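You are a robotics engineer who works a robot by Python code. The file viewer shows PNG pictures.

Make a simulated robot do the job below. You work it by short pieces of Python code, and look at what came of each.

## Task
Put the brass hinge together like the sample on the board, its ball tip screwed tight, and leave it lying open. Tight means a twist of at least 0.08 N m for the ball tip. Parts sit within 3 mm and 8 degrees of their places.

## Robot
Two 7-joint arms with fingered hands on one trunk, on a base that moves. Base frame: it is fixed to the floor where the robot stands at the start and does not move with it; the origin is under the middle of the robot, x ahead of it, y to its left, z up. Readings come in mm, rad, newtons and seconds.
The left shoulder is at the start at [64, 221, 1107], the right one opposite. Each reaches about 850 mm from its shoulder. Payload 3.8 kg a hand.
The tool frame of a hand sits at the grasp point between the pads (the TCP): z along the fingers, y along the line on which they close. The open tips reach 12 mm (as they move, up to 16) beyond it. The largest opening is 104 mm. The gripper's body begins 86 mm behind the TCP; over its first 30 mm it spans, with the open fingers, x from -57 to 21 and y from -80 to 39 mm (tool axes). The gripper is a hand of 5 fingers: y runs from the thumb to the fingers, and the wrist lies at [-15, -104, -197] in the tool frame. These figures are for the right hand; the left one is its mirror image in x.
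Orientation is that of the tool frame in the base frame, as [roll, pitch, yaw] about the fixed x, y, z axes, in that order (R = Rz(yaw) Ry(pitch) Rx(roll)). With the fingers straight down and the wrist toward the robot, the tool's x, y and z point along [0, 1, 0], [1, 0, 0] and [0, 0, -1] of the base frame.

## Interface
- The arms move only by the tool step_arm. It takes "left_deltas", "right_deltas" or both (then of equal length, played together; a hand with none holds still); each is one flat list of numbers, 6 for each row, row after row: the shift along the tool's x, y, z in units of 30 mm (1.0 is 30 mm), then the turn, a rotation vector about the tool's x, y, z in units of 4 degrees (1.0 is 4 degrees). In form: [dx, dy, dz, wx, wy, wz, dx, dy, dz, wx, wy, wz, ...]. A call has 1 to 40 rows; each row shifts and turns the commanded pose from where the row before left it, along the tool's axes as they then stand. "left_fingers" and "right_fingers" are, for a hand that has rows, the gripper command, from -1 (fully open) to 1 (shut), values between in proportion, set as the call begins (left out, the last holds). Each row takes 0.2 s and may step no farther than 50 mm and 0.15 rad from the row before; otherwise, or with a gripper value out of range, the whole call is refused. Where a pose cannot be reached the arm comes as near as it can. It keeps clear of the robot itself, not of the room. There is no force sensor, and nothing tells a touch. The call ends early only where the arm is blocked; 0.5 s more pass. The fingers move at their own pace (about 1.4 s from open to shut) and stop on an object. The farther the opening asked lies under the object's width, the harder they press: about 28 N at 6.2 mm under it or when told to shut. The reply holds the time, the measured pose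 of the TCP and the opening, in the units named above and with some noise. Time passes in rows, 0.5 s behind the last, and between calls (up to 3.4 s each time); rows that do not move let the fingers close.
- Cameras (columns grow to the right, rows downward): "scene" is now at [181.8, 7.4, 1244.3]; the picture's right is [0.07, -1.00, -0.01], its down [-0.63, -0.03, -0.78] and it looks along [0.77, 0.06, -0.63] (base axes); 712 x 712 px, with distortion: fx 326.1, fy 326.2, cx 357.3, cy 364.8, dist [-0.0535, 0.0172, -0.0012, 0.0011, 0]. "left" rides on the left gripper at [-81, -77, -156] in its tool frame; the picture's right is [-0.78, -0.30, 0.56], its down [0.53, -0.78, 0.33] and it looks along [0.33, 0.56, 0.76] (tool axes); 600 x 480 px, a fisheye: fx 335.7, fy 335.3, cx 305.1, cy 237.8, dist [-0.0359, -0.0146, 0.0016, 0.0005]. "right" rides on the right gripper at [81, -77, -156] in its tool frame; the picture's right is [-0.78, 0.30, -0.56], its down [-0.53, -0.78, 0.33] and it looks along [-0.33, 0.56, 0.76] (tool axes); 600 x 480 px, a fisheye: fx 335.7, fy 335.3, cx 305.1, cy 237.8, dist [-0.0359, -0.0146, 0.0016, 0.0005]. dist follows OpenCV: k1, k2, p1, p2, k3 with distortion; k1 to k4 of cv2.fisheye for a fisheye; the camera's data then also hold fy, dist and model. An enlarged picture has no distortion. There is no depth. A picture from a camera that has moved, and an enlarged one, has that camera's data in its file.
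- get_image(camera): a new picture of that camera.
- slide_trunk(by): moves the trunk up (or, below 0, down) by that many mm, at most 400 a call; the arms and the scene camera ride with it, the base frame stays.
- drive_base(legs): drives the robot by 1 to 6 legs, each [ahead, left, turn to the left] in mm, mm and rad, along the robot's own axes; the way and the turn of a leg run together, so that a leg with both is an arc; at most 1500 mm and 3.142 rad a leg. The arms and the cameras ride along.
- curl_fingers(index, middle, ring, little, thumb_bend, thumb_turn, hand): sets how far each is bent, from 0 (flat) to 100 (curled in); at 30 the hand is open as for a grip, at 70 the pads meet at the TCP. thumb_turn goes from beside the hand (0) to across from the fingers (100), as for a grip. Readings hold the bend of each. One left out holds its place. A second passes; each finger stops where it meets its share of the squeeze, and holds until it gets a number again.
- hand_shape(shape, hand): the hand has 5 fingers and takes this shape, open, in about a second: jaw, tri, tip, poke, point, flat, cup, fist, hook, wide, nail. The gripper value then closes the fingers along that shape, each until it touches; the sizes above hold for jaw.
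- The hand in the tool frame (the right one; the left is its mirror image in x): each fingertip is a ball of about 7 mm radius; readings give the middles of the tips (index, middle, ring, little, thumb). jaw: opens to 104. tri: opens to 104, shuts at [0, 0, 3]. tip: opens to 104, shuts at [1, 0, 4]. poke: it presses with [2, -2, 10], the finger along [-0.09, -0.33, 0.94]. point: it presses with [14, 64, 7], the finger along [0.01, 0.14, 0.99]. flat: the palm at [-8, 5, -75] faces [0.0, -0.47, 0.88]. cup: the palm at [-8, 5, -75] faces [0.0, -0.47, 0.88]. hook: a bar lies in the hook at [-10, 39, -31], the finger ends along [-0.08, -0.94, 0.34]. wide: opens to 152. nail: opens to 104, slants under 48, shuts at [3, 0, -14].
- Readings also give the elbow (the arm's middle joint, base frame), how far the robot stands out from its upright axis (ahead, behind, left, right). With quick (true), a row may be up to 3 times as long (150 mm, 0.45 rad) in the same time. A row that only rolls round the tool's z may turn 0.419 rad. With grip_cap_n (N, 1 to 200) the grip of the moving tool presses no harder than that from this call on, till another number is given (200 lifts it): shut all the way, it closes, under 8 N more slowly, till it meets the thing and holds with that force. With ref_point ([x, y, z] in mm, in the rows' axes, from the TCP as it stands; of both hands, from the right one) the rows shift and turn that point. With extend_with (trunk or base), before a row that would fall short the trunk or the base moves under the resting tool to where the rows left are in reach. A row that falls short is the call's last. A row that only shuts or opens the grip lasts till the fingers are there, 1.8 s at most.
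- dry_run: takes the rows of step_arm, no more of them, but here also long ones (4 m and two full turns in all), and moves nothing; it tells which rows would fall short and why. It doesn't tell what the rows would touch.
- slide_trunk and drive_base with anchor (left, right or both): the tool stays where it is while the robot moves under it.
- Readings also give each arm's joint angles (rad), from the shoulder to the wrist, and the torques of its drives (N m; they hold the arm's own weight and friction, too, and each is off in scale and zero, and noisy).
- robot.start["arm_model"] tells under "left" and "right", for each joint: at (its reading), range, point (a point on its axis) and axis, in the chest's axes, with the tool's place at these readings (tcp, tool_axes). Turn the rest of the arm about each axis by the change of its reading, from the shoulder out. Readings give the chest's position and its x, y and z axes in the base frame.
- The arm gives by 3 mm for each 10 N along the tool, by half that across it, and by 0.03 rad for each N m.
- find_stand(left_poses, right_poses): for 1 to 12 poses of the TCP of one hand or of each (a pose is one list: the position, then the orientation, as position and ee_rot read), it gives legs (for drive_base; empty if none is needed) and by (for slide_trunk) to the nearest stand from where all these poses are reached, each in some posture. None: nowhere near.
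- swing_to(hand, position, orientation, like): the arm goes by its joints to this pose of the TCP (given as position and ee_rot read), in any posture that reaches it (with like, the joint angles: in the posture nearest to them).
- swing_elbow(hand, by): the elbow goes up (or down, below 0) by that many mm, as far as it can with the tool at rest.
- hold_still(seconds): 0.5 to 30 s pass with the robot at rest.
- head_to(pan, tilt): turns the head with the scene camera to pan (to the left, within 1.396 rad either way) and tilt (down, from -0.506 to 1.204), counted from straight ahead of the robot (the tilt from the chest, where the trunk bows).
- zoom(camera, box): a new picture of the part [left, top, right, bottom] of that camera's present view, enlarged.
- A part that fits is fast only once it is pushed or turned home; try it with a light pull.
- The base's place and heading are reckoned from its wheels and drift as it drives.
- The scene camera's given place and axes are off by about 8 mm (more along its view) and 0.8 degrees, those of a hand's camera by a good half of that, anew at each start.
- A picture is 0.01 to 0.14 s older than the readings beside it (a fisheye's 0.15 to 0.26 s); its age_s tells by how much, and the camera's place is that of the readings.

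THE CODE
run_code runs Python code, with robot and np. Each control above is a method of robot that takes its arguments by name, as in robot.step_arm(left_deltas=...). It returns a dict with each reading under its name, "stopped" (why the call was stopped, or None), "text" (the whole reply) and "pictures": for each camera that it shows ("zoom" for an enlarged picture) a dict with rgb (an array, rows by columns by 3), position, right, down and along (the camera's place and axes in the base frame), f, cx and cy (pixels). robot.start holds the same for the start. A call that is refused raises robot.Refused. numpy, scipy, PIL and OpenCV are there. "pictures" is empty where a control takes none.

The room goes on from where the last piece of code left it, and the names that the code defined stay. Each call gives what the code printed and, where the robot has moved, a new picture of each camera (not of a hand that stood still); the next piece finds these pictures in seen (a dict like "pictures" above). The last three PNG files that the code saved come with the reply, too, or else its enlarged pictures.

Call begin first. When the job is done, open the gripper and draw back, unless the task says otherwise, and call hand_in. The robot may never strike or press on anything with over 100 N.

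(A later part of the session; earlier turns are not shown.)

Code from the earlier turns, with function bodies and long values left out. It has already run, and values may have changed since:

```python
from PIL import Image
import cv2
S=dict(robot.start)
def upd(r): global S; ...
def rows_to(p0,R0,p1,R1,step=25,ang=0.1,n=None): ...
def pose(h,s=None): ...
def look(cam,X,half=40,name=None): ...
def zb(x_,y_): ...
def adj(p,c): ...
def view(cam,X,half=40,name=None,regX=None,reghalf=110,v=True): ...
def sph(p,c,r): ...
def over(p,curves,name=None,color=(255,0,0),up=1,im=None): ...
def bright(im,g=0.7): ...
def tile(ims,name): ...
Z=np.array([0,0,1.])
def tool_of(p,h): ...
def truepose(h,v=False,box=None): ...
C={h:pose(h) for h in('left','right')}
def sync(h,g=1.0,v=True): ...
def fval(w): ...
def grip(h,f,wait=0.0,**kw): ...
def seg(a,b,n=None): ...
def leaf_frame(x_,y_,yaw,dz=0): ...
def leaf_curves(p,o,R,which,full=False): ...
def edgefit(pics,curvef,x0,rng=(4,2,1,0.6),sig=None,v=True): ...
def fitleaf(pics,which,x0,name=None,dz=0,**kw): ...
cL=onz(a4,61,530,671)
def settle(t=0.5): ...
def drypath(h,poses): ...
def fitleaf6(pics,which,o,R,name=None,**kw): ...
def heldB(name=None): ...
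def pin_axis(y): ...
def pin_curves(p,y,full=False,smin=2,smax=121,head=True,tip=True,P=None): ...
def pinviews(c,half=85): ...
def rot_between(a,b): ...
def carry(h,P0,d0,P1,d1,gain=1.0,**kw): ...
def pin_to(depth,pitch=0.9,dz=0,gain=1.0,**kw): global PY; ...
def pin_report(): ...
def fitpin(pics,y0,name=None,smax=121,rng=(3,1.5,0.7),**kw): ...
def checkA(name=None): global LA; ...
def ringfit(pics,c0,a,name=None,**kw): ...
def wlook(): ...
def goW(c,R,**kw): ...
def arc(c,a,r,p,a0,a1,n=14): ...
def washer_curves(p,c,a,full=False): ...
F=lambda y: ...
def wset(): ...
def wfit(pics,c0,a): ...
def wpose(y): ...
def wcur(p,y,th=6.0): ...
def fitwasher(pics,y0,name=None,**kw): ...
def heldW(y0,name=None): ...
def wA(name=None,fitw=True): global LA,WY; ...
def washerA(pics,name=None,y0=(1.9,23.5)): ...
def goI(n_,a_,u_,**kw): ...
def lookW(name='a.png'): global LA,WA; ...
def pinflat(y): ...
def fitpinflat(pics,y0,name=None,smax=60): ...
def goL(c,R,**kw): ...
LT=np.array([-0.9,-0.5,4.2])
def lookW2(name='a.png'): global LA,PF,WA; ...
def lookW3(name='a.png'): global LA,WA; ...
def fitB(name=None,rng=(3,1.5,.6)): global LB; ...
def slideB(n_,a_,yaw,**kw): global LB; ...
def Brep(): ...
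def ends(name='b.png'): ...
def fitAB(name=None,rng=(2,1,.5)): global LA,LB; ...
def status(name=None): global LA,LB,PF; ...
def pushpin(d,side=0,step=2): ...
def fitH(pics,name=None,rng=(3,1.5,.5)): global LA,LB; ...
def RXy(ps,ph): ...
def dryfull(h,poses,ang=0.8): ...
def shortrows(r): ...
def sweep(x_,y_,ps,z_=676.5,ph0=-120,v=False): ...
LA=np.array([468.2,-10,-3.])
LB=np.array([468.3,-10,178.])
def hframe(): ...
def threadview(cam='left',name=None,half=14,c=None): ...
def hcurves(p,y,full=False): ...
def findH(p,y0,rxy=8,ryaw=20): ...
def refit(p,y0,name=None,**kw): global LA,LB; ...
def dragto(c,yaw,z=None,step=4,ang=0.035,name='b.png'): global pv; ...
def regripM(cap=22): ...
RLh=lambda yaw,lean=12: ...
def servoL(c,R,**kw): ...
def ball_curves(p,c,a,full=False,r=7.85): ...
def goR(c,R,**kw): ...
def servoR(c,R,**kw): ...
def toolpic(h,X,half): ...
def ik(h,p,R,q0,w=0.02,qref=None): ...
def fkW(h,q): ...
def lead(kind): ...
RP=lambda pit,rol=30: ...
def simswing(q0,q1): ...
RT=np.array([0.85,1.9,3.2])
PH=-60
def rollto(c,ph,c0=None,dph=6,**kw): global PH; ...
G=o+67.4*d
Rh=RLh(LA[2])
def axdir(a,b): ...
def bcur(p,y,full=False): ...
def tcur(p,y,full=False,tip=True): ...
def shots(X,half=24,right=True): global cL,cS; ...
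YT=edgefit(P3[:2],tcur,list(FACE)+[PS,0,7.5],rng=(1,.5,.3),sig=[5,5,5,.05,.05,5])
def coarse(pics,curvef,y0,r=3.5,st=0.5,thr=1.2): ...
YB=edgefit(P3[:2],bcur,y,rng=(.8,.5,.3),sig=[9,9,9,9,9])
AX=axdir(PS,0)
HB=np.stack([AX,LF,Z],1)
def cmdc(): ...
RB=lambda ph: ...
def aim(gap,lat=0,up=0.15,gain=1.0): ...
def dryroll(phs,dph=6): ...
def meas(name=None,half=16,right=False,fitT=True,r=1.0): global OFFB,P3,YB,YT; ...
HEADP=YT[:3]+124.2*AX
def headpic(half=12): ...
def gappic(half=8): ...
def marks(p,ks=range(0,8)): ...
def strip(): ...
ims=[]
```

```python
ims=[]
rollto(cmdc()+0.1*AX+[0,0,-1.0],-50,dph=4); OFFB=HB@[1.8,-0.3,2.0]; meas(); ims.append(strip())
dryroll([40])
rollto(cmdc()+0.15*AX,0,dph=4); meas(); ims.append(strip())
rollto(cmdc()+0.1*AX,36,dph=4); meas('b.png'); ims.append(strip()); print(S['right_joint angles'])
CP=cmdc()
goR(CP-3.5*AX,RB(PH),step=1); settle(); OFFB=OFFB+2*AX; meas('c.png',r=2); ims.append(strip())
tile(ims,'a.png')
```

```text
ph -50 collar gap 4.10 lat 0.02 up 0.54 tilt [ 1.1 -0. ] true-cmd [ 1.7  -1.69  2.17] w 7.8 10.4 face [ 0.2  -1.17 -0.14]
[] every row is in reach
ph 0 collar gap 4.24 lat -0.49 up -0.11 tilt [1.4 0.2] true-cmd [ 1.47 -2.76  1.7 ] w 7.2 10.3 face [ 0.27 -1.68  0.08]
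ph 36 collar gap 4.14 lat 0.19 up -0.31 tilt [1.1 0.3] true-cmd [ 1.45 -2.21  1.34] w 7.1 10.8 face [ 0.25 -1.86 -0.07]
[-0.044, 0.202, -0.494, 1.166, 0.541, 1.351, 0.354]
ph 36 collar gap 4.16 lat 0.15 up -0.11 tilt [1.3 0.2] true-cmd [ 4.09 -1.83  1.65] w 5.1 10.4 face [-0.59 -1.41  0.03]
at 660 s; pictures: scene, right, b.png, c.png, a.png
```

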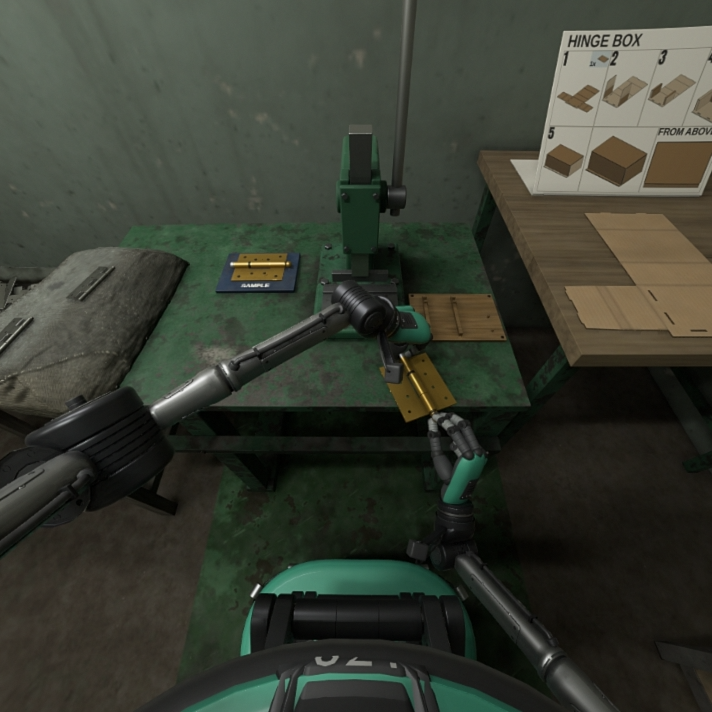

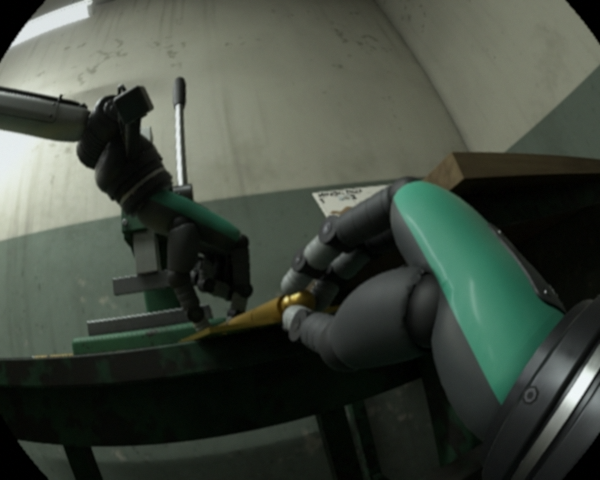

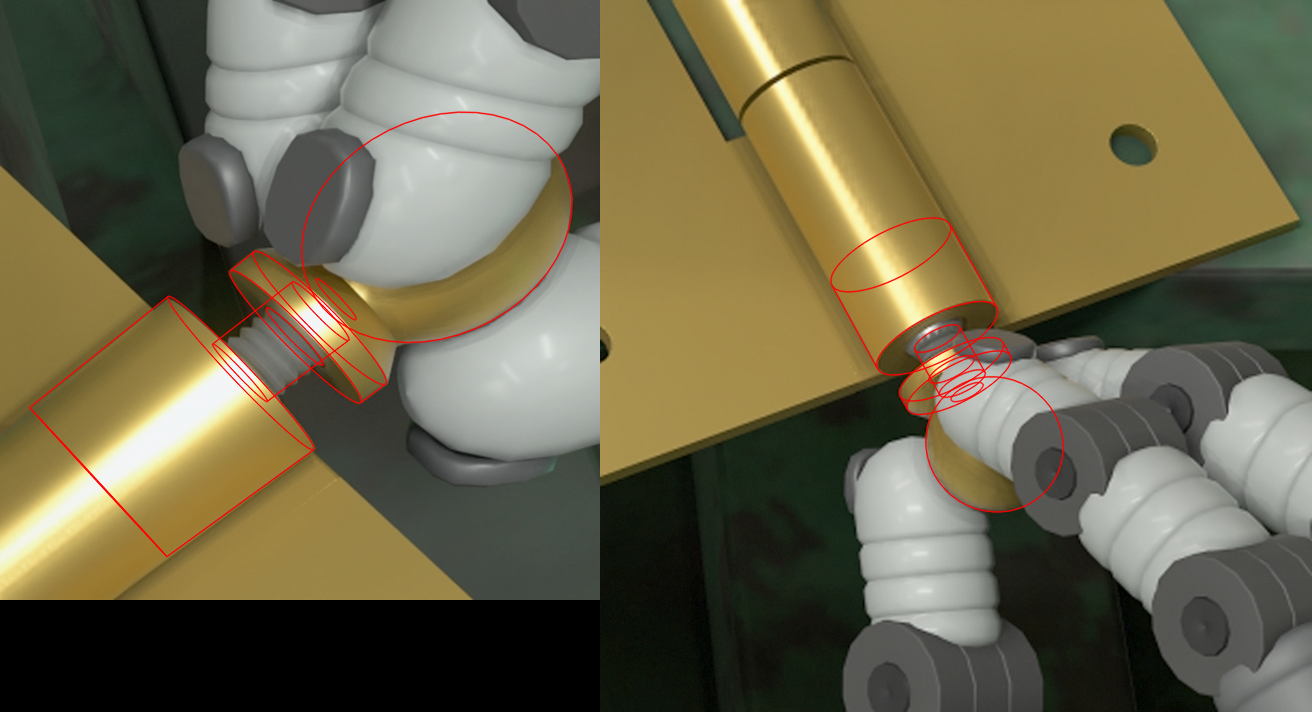

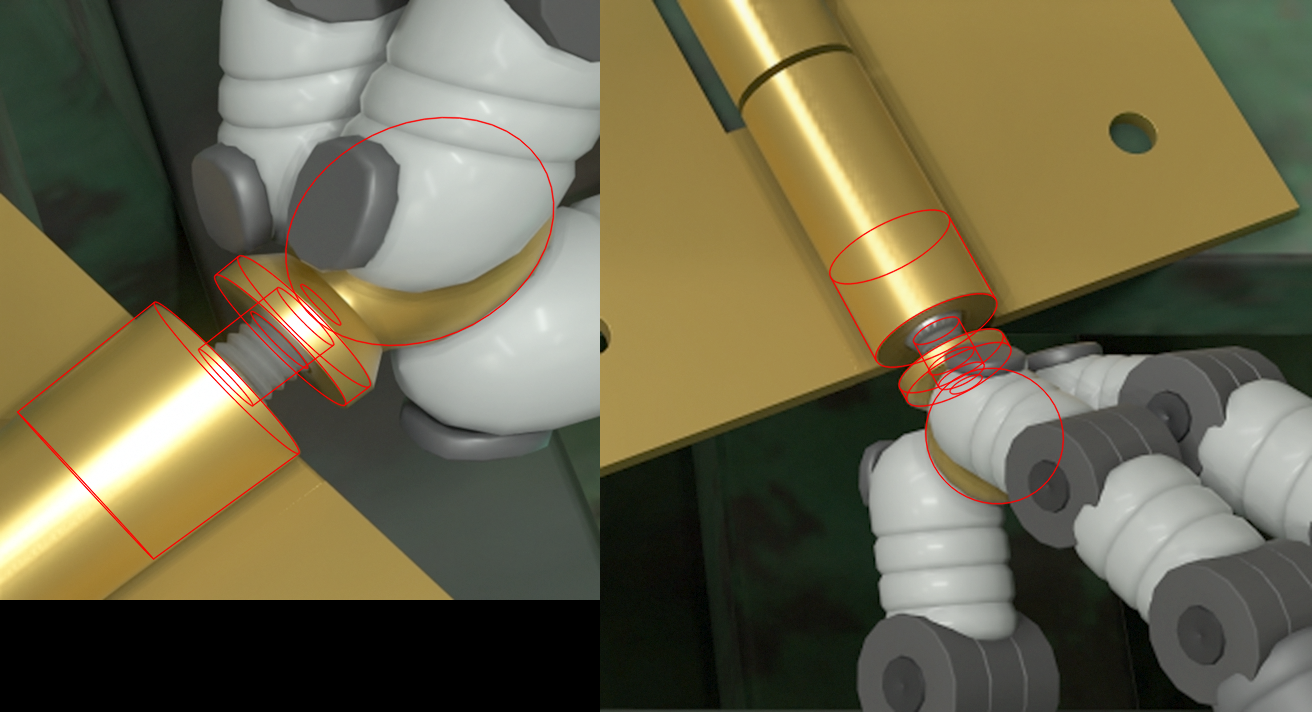

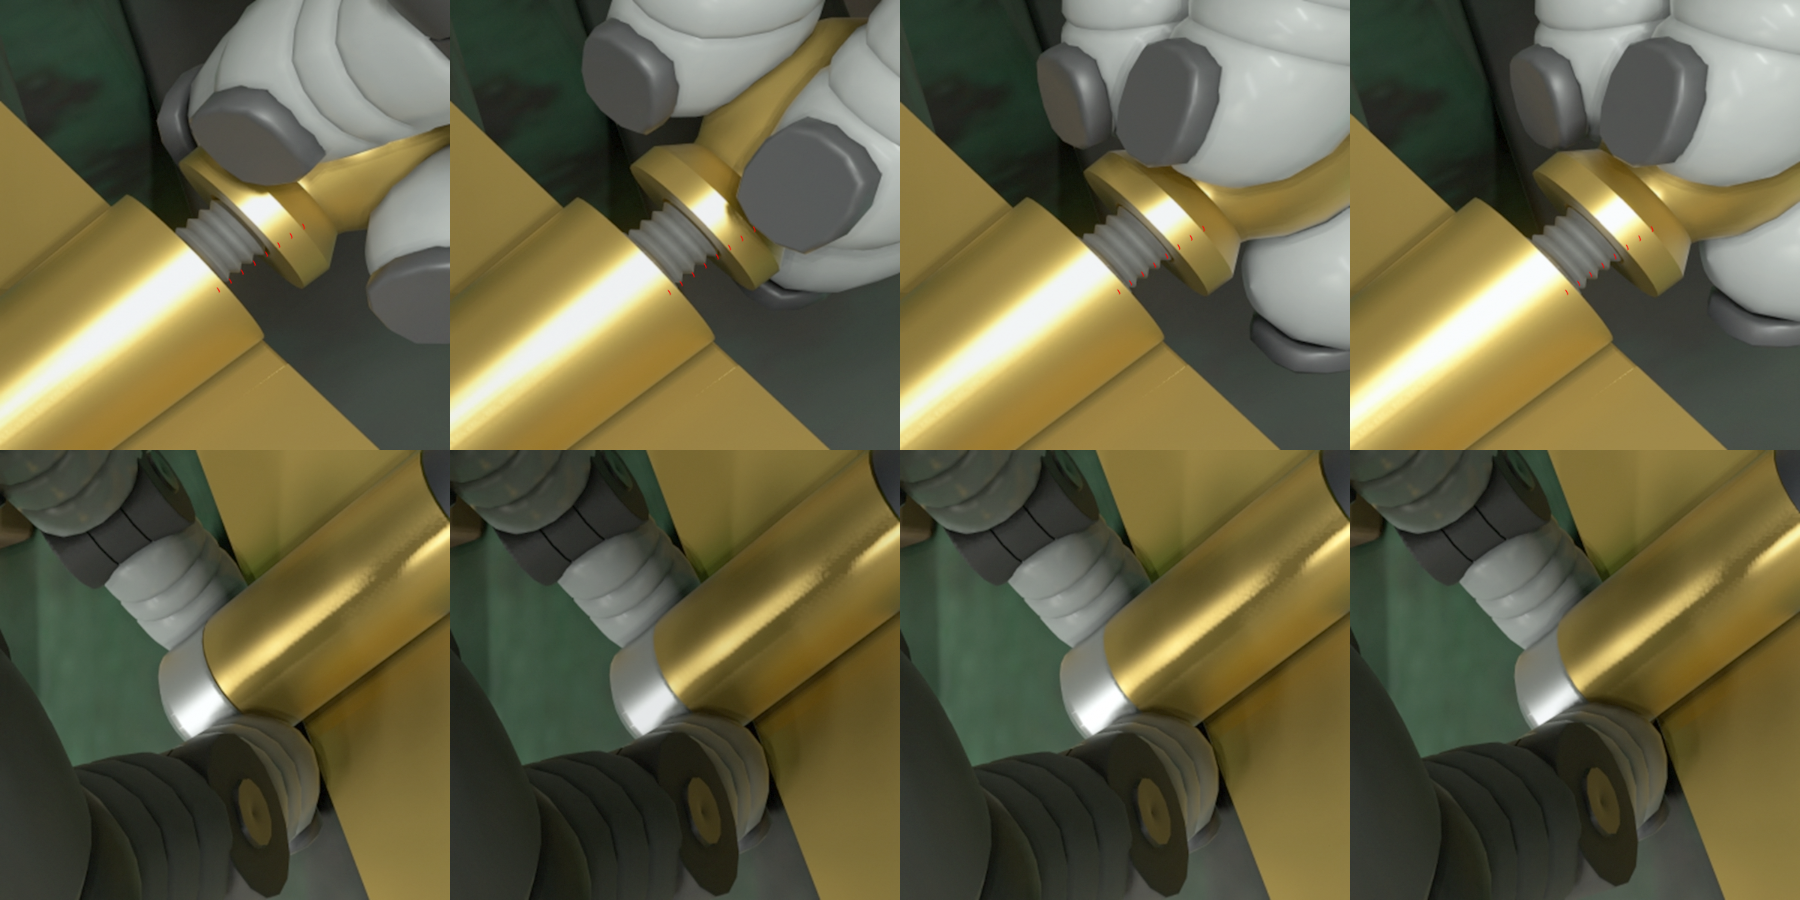

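```python
goR(CP-0.8*AX,RB(PH),step=1); settle(); OFFB=HB@[2.4,-2,1.5]; meas(r=1.5)
grip('right',fval(25),wait=0.5); meas('b.png')
PHS=[-212,-150,-115,-80,-50,0,40]
def OFF(ph): return HB@np.array([2.7,np.interp(ph,PHS,[0,-.1,0,-.6,-1.6,-2.5,-2.2]),np.interp(ph,PHS,[.7,1.0,1.4,2.1,1.9,1.5,1.3])])
def stroke(B,ph,adv=0.0,dph=5,**kw):
    "roll to ph about the true ball centre B, advancing adv mm per turn"
    global PH
    pa,Ra=C['right']; n=max(1,int(np.ceil(abs(ph-PH)/dph))); rows=[]; e0=cmdc()-(B-OFF(PH))
    for i in range(1,n+1):
        a=PH+(ph-PH)*i/n; Rb=RB(a); pb=B+adv*(a-PH)/360*AX-OFF(a)+e0*max(0,1-i/min(n,5))-Rb@RT; rows+=rows_to(pa,Ra,pb,Rb,n=1); pa,Ra=pb,Rb
    for i in range(0,len(rows),240):
        t=robot.dry_run(right_deltas=rows[i:i+240])['text'].split('\n')[0]
        if 'every row' not in t: C['right']=pose('right') if i else C['right']; raise RuntimeError(t)
        r=upd(robot.step_arm(right_deltas=rows[i:i+240],**kw))
        bad=[l for l in r['text'].split('\n') if 'short' in l or 'block' in l]
        if r['stopped'] or bad: print(bad); C['right']=pose('right'); raise RuntimeError('short')
    B1=B+adv*(ph-PH)/360*AX; C['right']=(pa,Ra); PH=ph; return B1
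def measB(B,name=None,**kw):
    global OFFB
    OFFB=B-cmdc(); meas(name,**kw); return YB[:3].copy()
B=YB[:3].copy()
stroke(B,-140,dph=6); B=measB(B,'a.png',right=True); print(S['right_joint angles'])
t=toolpic('right',RT+[0,0,3],18); over(t,ball_curves(t,RT,Z,True,7.93),'c.png',im=bright(t['rgb']))
```

```text
ph 36 collar gap 4.00 lat 0.09 up -0.11 tilt [1.5 0.2] true-cmd [ 1.6  -2.06  1.66] w 5.1 9.8 face [-0.55 -1.53  0.04]
right width 26.2 [60.0, 61.0, 95.0, 96.0, 60.0, 100.0] [[9.4, 19.7, 3.8], [-8.6, 19.1, 3.4], [0.1, -19.9, 3.4]]
ph 36 collar gap 4.07 lat 0.13 up -0.28 tilt [1.2 0.4] true-cmd [ 1.51 -1.94  1.51] w 26.2 8.9 face [-0.57 -1.51  0.1 ]
ph -140 collar gap 4.17 lat 0.14 up -0.21 tilt [1.2 0.4] true-cmd [ 2.64 -0.01  1.21] w 26.3 8.8 face [-0.54 -1.46  0.12]
[0.161, 1.121, -0.909, 2.028, -0.757, -0.101, -0.869]
at 670 s; pictures: scene, right, b.png, a.png, c.png
```

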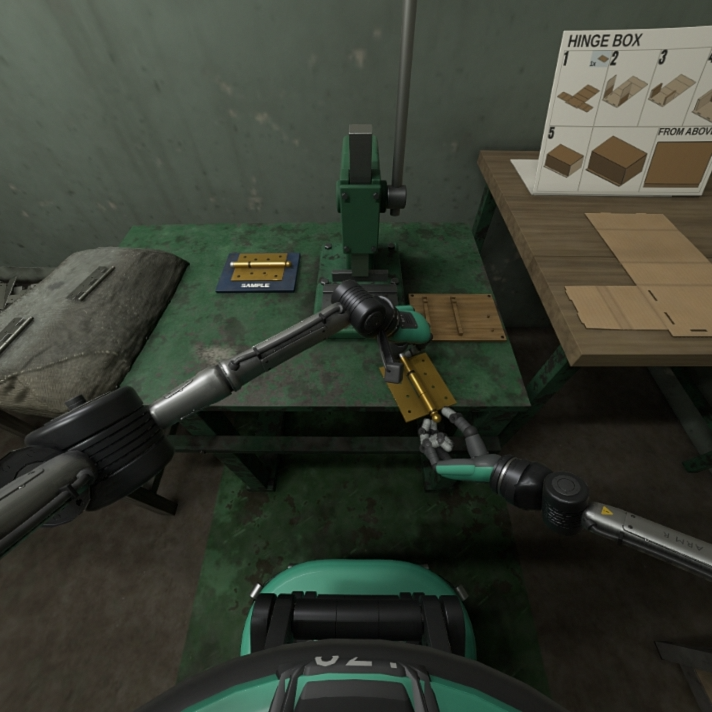

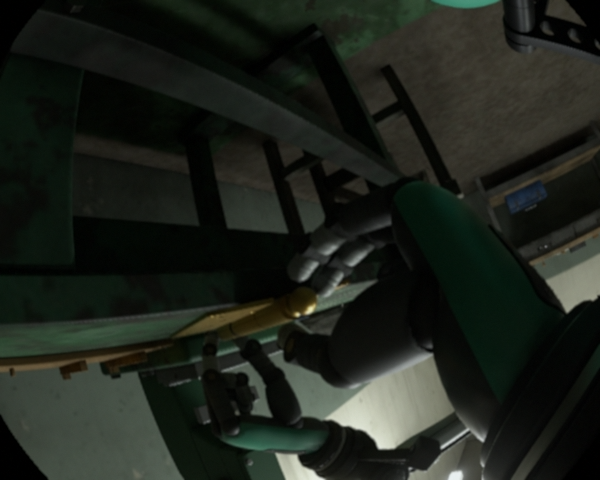

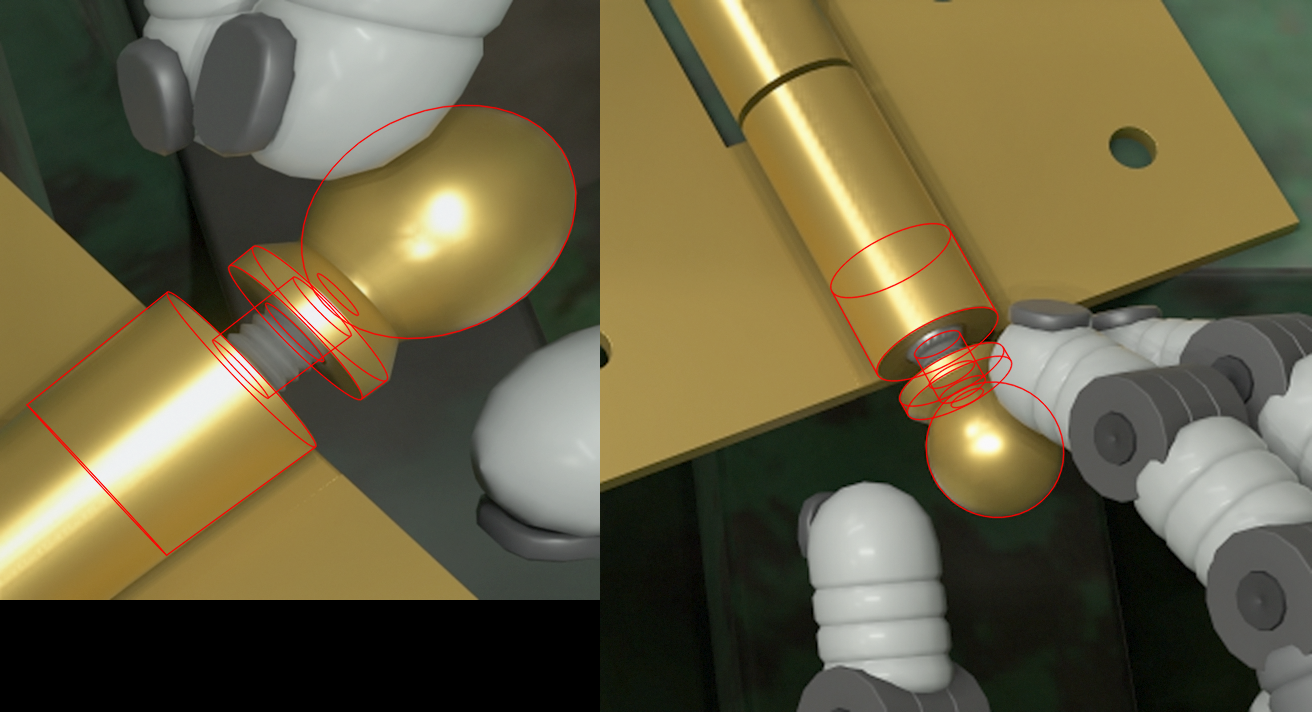

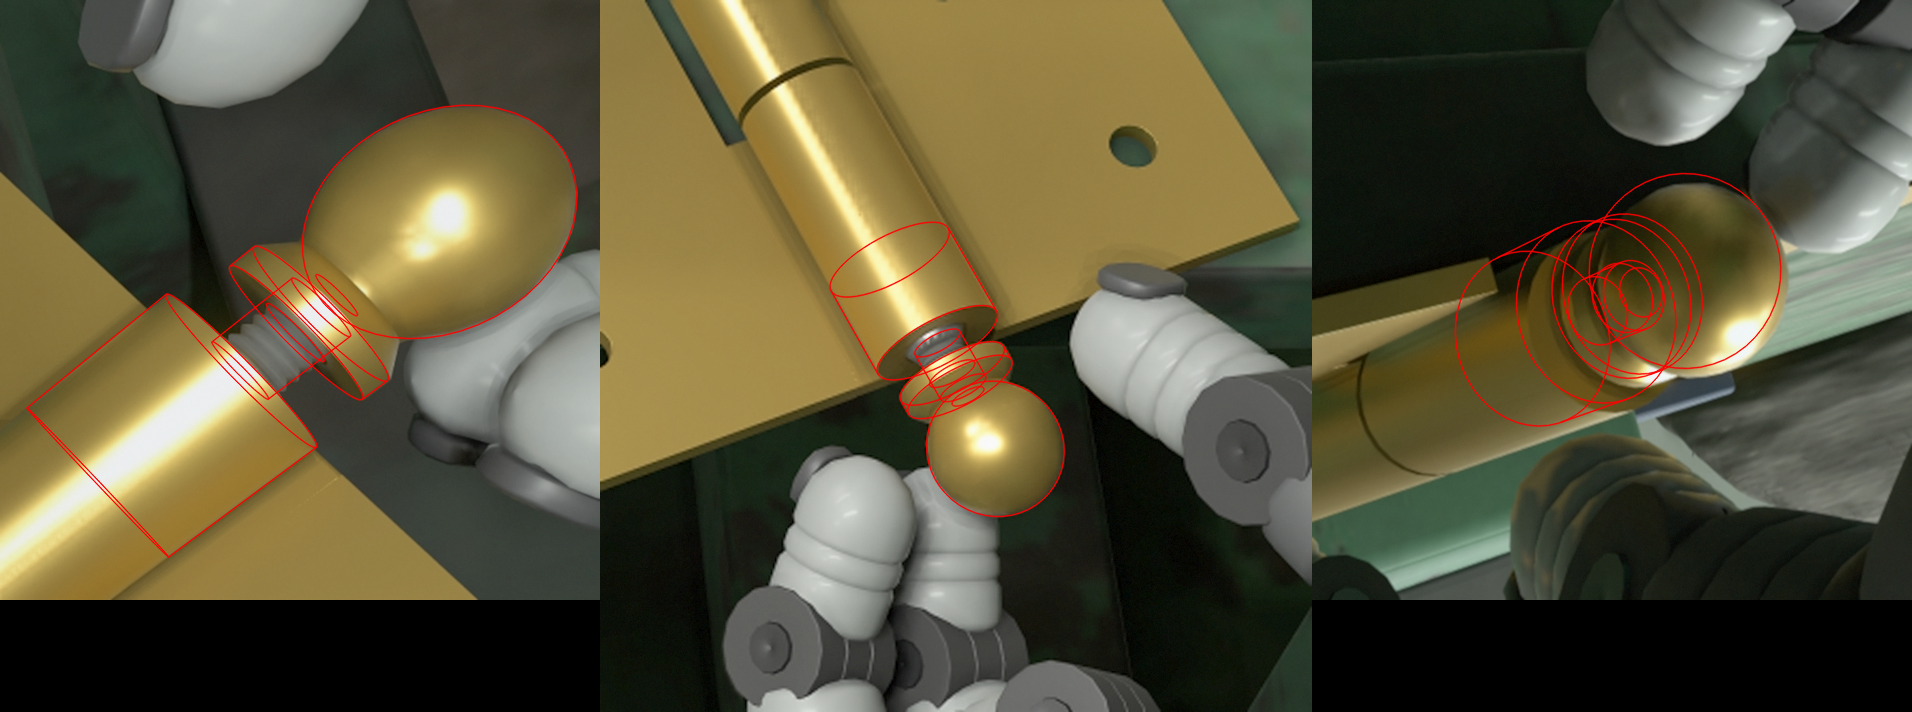

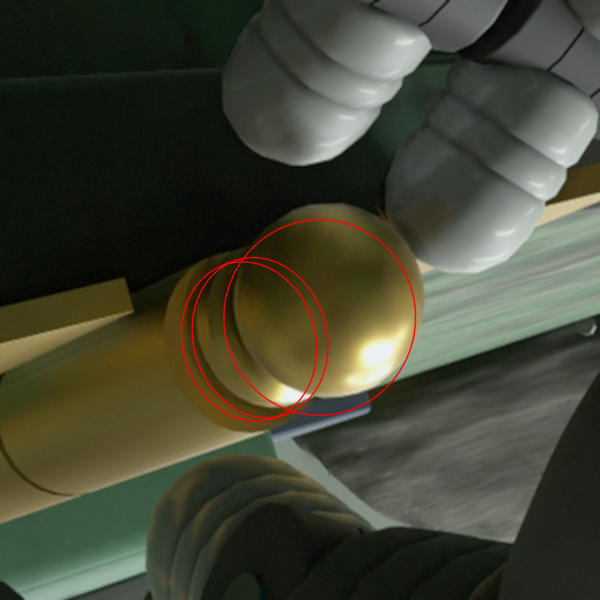

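```python
def repinch(cap=12,s=5.2):
    global G,Rh,HEADP
    grip('left',fval(22),wait=0.5)
    pv=view('left',[470,-20,672],90,v=False); fitH([pv]); o,d,R=hframe()
    G=o+(62.1+s)*d; G[2]=zb(*G[:2])+9.6; Rh=RLh(LA[2]); HEADP=o+62.1*d
    goL(G+[0,0,1.5],Rh); settle(); sync('left',v=False); goL(G,Rh)
    grip('left',1,wait=0.5,grip_cap_n=cap); t=truepose('left'); print('left pinch off',np.round(HB.T@(t[0]+t[1]@LT-G),2))
repinch()
def cycle(B,cap=9,p0=-212,p1=40,back=0.0):
    B=measB(B) if PH>-160 and PH<-120 else B
    Bg=B-back*AX
    stroke(Bg,p0-4,dph=6); stroke(Bg,p0)
    grip('right',1,wait=0.5,grip_cap_n=cap); ims=[strip()]
    t=toolpic('right',RT+[0,0,3],18); tp=over(t,ball_curves(t,RT,Z,True,7.93),im=bright(t['rgb']))
    Bg=stroke(Bg,-135,adv=1.0); Bm=measB(Bg+back*AX); ims.append(strip())
    Bg=stroke(Bg,p1,adv=1.0); Bm=measB(Bg+back*AX,r=1.5); ims.append(strip())
    grip('right',fval(25),wait=0.5)
    stroke(Bm-back*AX,-140,dph=6); B=measB(Bm); ims.append(strip())
    return B,ims,tp
B,ims,tp=cycle(B); tile(ims,'a.png'); Image.fromarray(tp).save('b.png')
```

```text
left width 22.0 [60.0, 93.0, 95.0, 96.0, 61.0, 100.0] [[0.0, 19.5, 4.2], [9.1, -3.3, -46.0], [0.7, -19.2, 3.1]]
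B left end n 0.46 clear 0.03 | right end n 0.41 clear 0.87 | yaw -0.06 A [452.57 -26.66 -68.72]
left width 10.0 [65.0, 95.0, 97.0, 98.0, 65.0, 100.0] [[-0.9, 11.5, 3.7], [9.7, -4.0, -50.5], [-0.1, -13.7, 3.3]]
left pinch off [ 0.2  -0.55  0.75]
ph -140 collar gap 4.17 lat 0.09 up -0.15 tilt [0.8 0.4] true-cmd [2.66 0.03 1.13] w 26.3 10.0 face [-0.5  -1.43 -0.02]
right width 9.1 [67.0, 67.0, 99.0, 100.0, 65.0, 100.0] [[8.4, 9.9, 3.4], [-9.2, 9.5, 4.3], [0.2, -13.3, 1.8]]
ph -135 collar gap 3.92 lat 0.11 up 0.00 tilt [1.7 0.5] true-cmd [ 2.56 -1.64  1.31] w 9.0 11.0 face [-0.68 -2.89 -0.02]
ph 40 collar gap 3.41 lat 0.27 up -0.12 tilt [1.1 0.6] true-cmd [ 2.42 -2.16  1.34] w 9.6 11.0 face [-0.85 -1.53  0.03]
right width 25.2 [60.0, 61.0, 95.0, 96.0, 61.0, 100.0] [[9.5, 19.4, 4.1], [-9.4, 18.1, 3.7], [-0.5, -20.1, 3.0]]
ph -140 collar gap 3.21 lat 0.08 up -0.28 tilt [1.1 0.6] true-cmd [ 2.93 -0.26  0.92] w 25.3 10.9 face [-0.82 -1.52 -0.01]
at 701 s; pictures: scene, a.png, b.png
```

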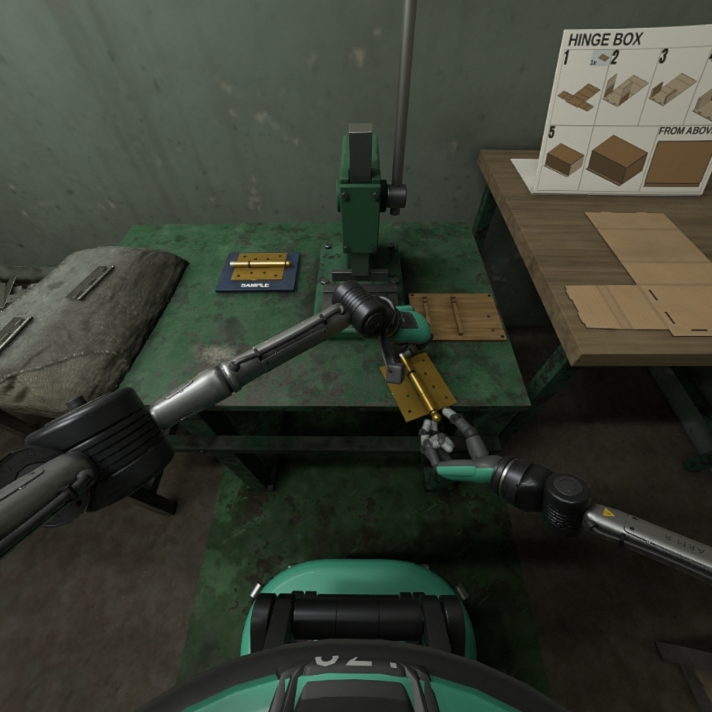

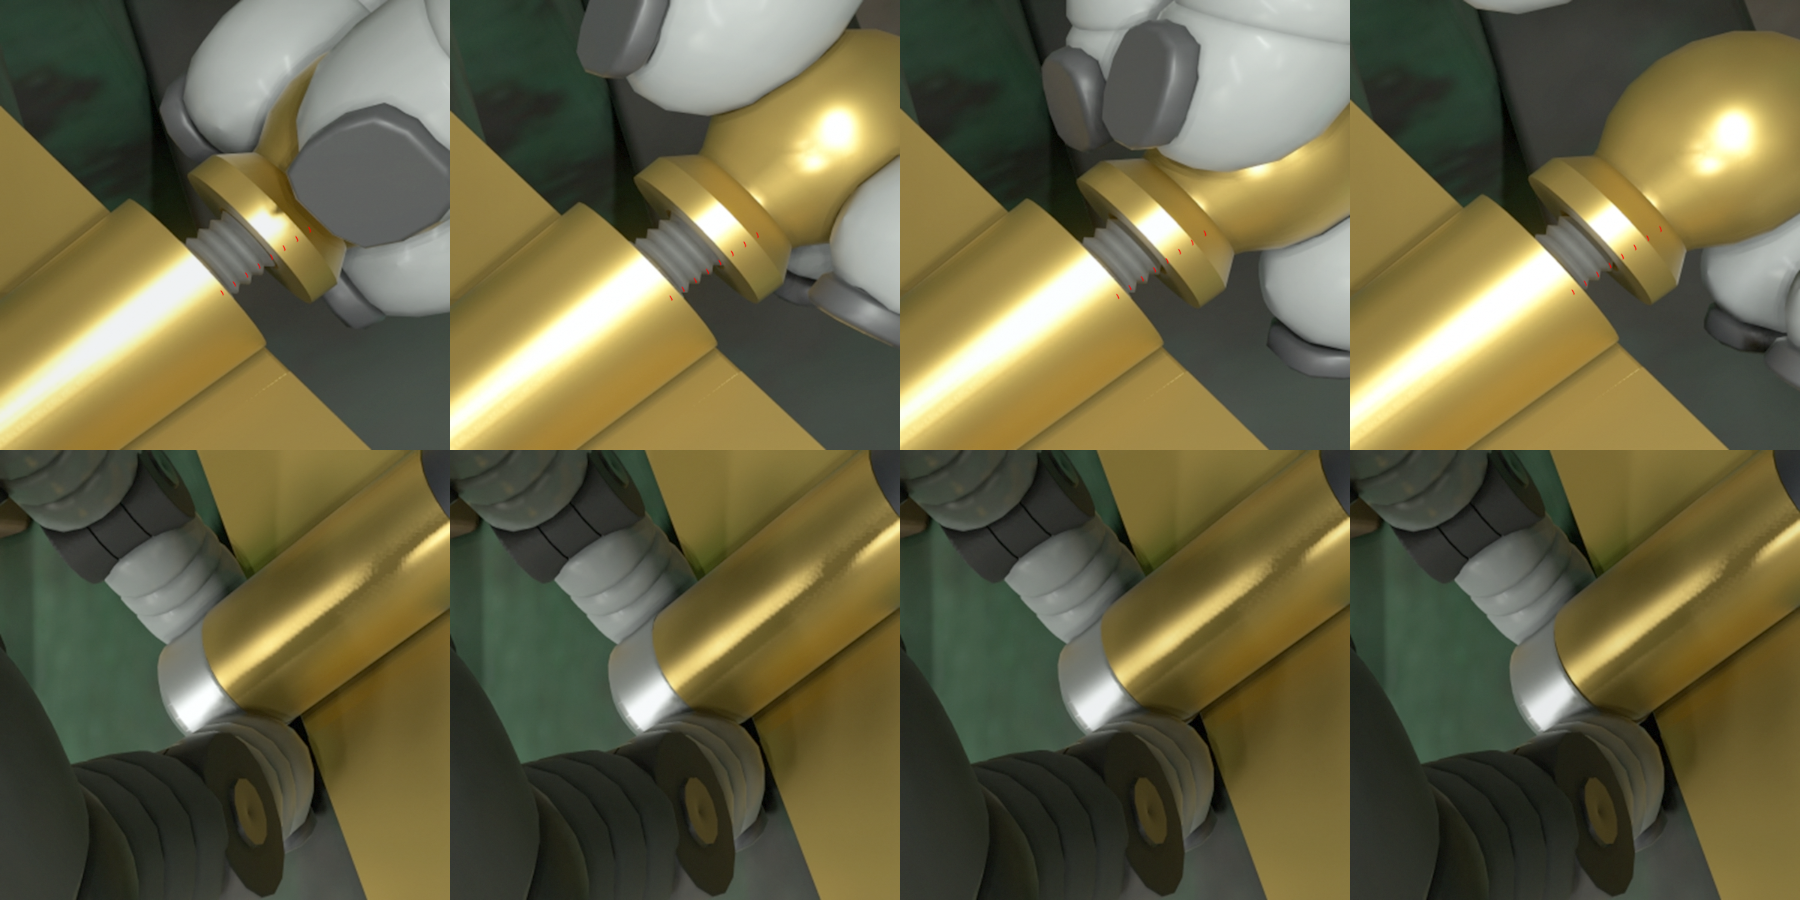

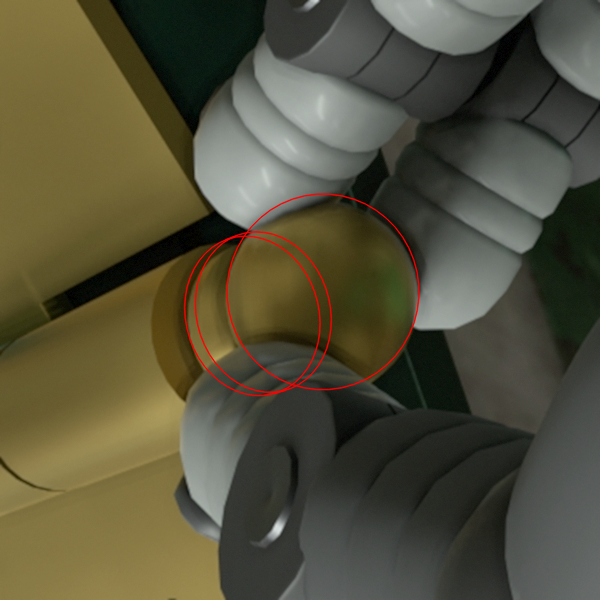

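```python
B,ims,tp=cycle(B,back=0.3); tile(ims,'a.png')
B,ims,tp=cycle(B,back=0.5); tile(ims,'b.png'); Image.fromarray(tp).save('c.png')
```

```text
ph -140 collar gap 3.22 lat 0.09 up -0.26 tilt [1.2 0.6] true-cmd [ 2.93 -0.31  0.86] w 25.3 10.9 face [-0.81 -1.58 -0.09]
right width 6.4 [69.0, 67.0, 98.0, 99.0, 67.0, 100.0] [[8.4, 7.7, 4.5], [-7.7, 11.6, 4.3], [0.0, -12.9, 2.5]]
ph -135 collar gap 3.25 lat -0.20 up 0.50 tilt [1.5 0.1] true-cmd [ 2.72 -1.13  2.  ] w 6.4 10.9 face [-0.84 -2.29 -0.11]
ph 40 collar gap 2.65 lat 0.14 up -0.16 tilt [1.8 0.4] true-cmd [ 2.57 -4.03  1.51] w 6.2 10.9 face [-1.1  -3.34 -0.01]
right width 25.3 [60.0, 60.0, 95.0, 96.0, 60.0, 100.0] [[8.6, 19.7, 4.2], [-9.3, 18.4, 3.4], [-0.1, -21.3, 3.2]]
ph -140 collar gap 2.34 lat 0.13 up -0.23 tilt [1.8 0.4] true-cmd [ 3.31 -0.08  1.17] w 25.2 10.9 face [-1.11 -3.35  0.11]
ph -140 collar gap 2.33 lat 0.14 up -0.21 tilt [1.9 0.5] true-cmd [ 3.33 -0.09  1.13] w 25.2 10.9 face [-1.1  -3.33  0.08]
right width 7.3 [70.0, 68.0, 99.0, 100.0, 66.0, 100.0] [[8.2, 7.2, 4.5], [-9.3, 10.3, 4.3], [0.3, -13.0, 3.2]]
ph -135 collar gap 2.27 lat 0.10 up 0.85 tilt [ 2.3 -0.5] true-cmd [ 3.42 -1.67  3.08] w 7.7 11.0 face [-0.73 -4.84  0.75]
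ph 40 collar gap 1.39 lat 0.41 up 0.15 tilt [2.8 0.7] true-cmd [ 3.68 -4.83  1.55] w 6.4 11.0 face [-0.87 -6.05  0.01]
right width 26.4 [60.0, 60.0, 95.0, 96.0, 60.0, 100.0] [[8.2, 20.3, 4.0], [-9.7, 19.9, 4.1], [-0.5, -20.6, 2.9]]
ph -140 collar gap 1.80 lat 0.20 up -0.17 tilt [2.9 0.5] true-cmd [ 2.82 -0.25  0.85] w 26.4 11.0 face [-0.83 -6.03  0.04]
at 750 s; pictures: scene, right, a.png, b.png, c.png
```

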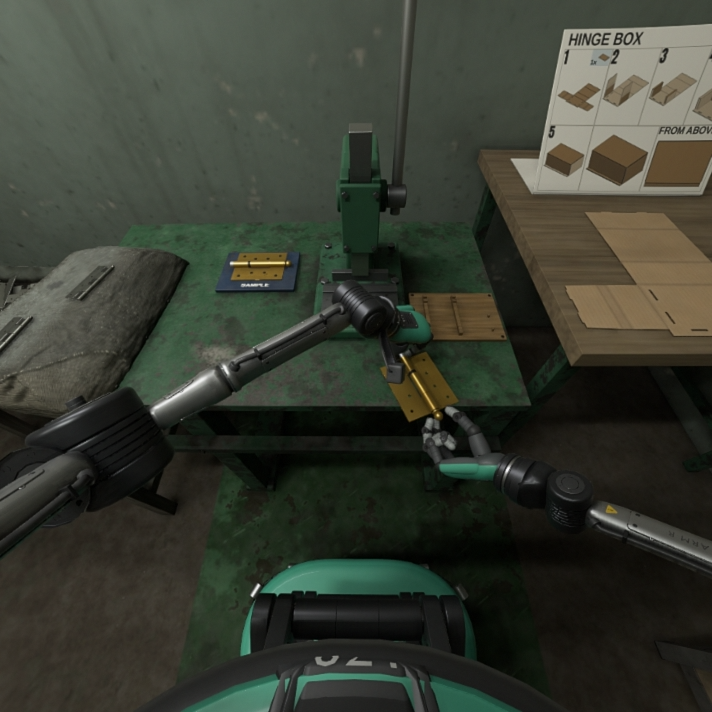

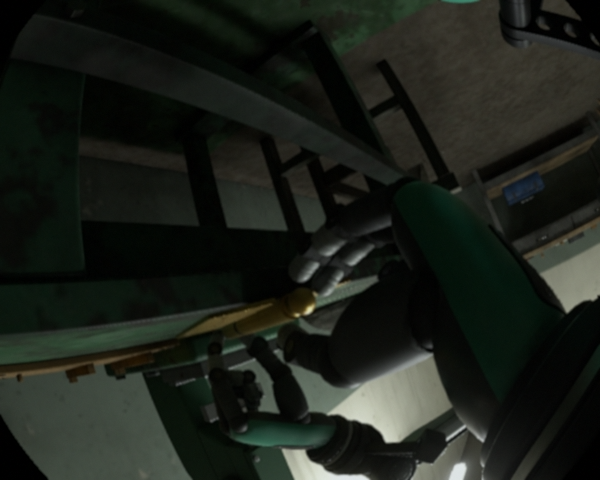

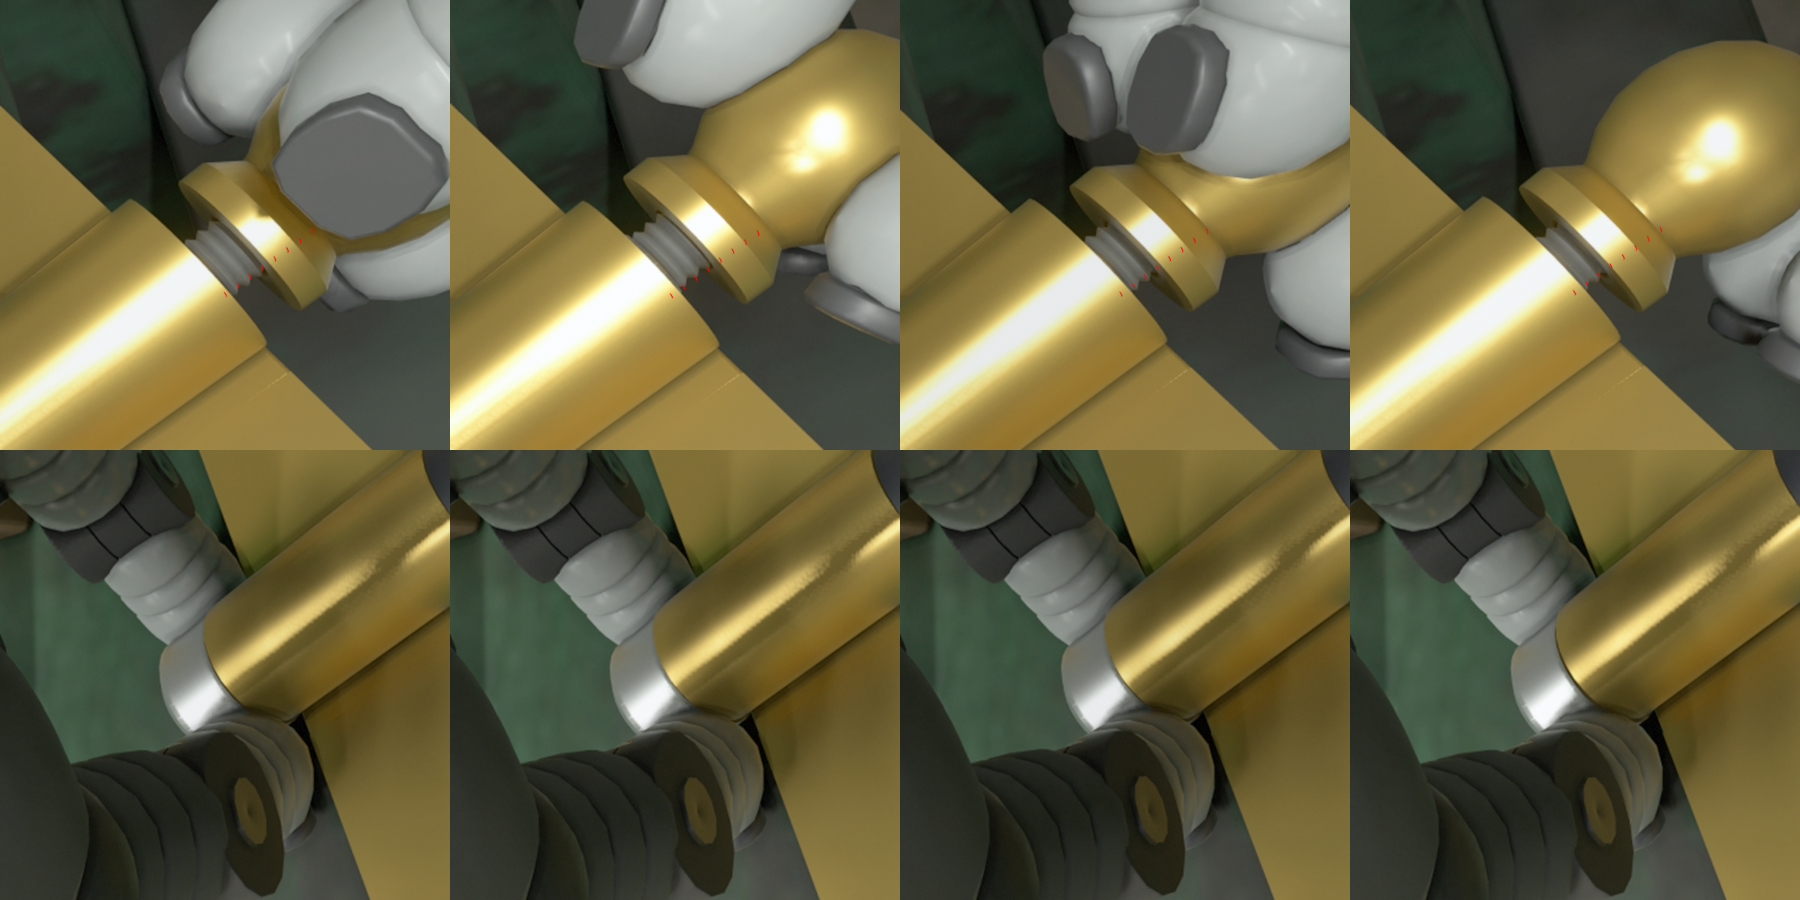

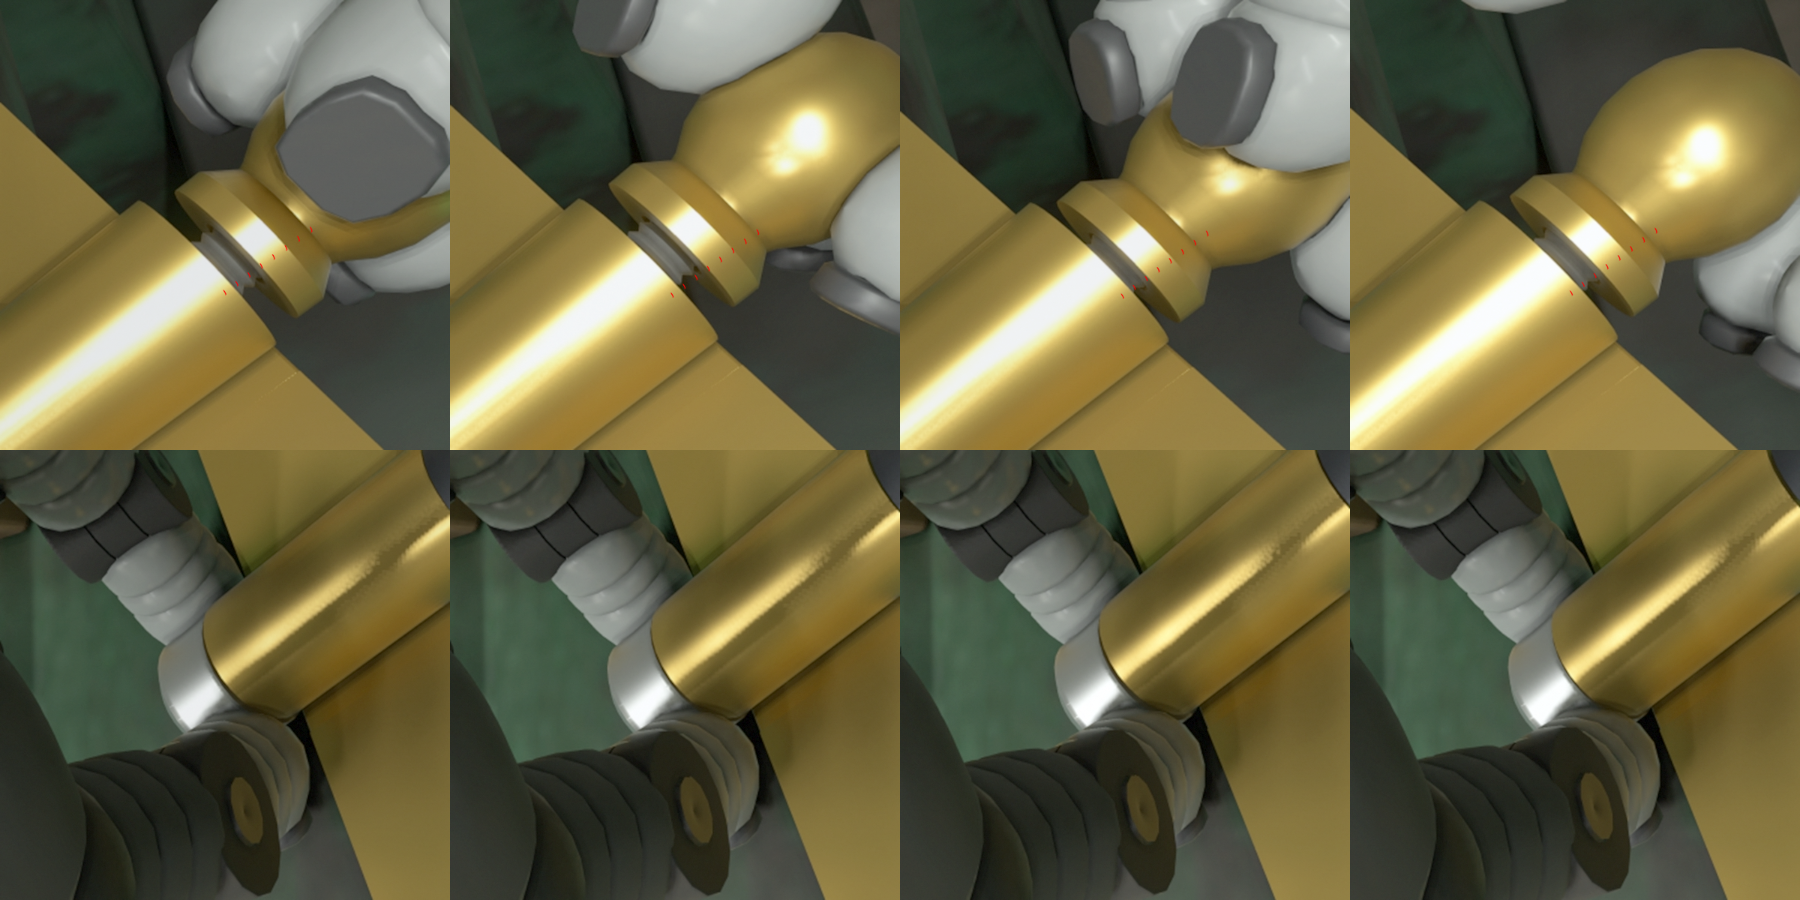

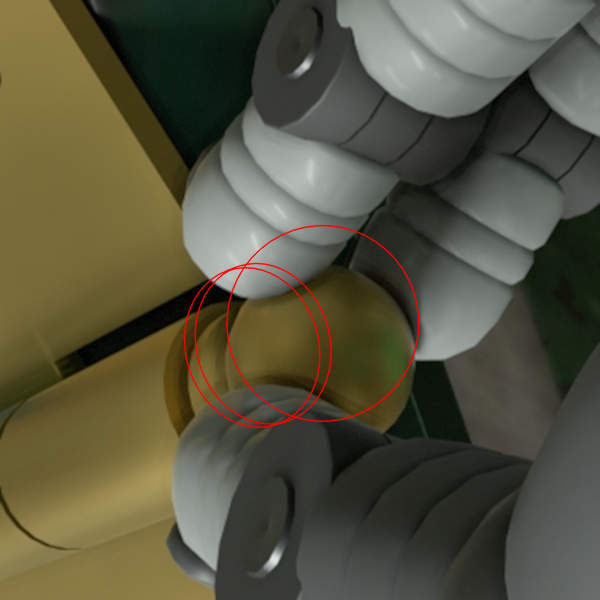

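```python
repinch()
PS=(LA[2]+90+ (YB[3]))/2; AX=axdir(PS,0); LF=np.cross(Z,AX); HB=np.stack([AX,LF,Z],1); YT[3]=PS; F0=YT[:3].copy(); print(PS)
DRIFT=np.zeros(3); OFF0=OFF
def OFF(ph): return HB@np.array([2.7,np.interp(ph,PHS,[0,-.1,0,-.6,-1.6,-2.5,-2.2]),np.interp(ph,PHS,[.7,1.0,1.4,2.1,1.9,1.5,1.3])])+DRIFT
def balltool(B,name=None):
    p=look('right',B+35*AX,62); q=look('right',B+4*AX,20)
    def cf(p_,t):
        if p_ is q: return sph(p_,B+t,7.93)*3
        return [c+t for c in leaf_curves(p_,*leaf_frame(*LA),'A')+leaf_curves(p_,*leaf_frame(*LB),'B')]
    t=coarse([p,q],cf,np.zeros(3),r=3,st=0.5); t=edgefit([p,q],cf,t,rng=(.8,.5,.3),v=False)
    tp,tR=tool_of(q,'right'); bt=tR.T@(B+t-tp)
    if name: tile([over(p_,cf(p_,t),im=bright(p_['rgb'])) for p_ in(p,q)],name)
    print('ball in tool',np.round(bt,2),'cam shift',np.round(t,2)); return bt,tR
B=measB(B)
stroke(B,-216,dph=5); stroke(B,-212); settle()
bt,tR=balltool(B,'a.png')
```

```text
left width 22.5 [61.0, 100.0, 100.0, 100.0, 62.0, 100.0] [[0.0, 17.6, 3.9], [9.3, -2.0, -58.7], [1.2, -18.8, 3.4]]
B left end n 0.51 clear 0.49 | right end n 0.49 clear 0.41 | yaw -0.02 A [453.19 -29.29 -67.14]
left width 11.4 [65.0, 95.0, 97.0, 98.0, 66.0, 100.0] [[-1.4, 12.7, 3.0], [7.7, -4.1, -49.9], [0.2, -13.1, 2.7]]
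left pinch off [ 0.6  -0.03  0.37]
23.09196651885519
ph -140 collar gap 2.09 lat 0.14 up -0.20 tilt [-0.3  0.5] true-cmd [ 2.62 -0.21  0.85] w 26.4 11.4 face [0.12 0.22 0.01]
ball in tool [0.06 1.74 6.25] cam shift [ 0.57 -0.48  1.07]
at 760 s; pictures: scene, right, a.png
```

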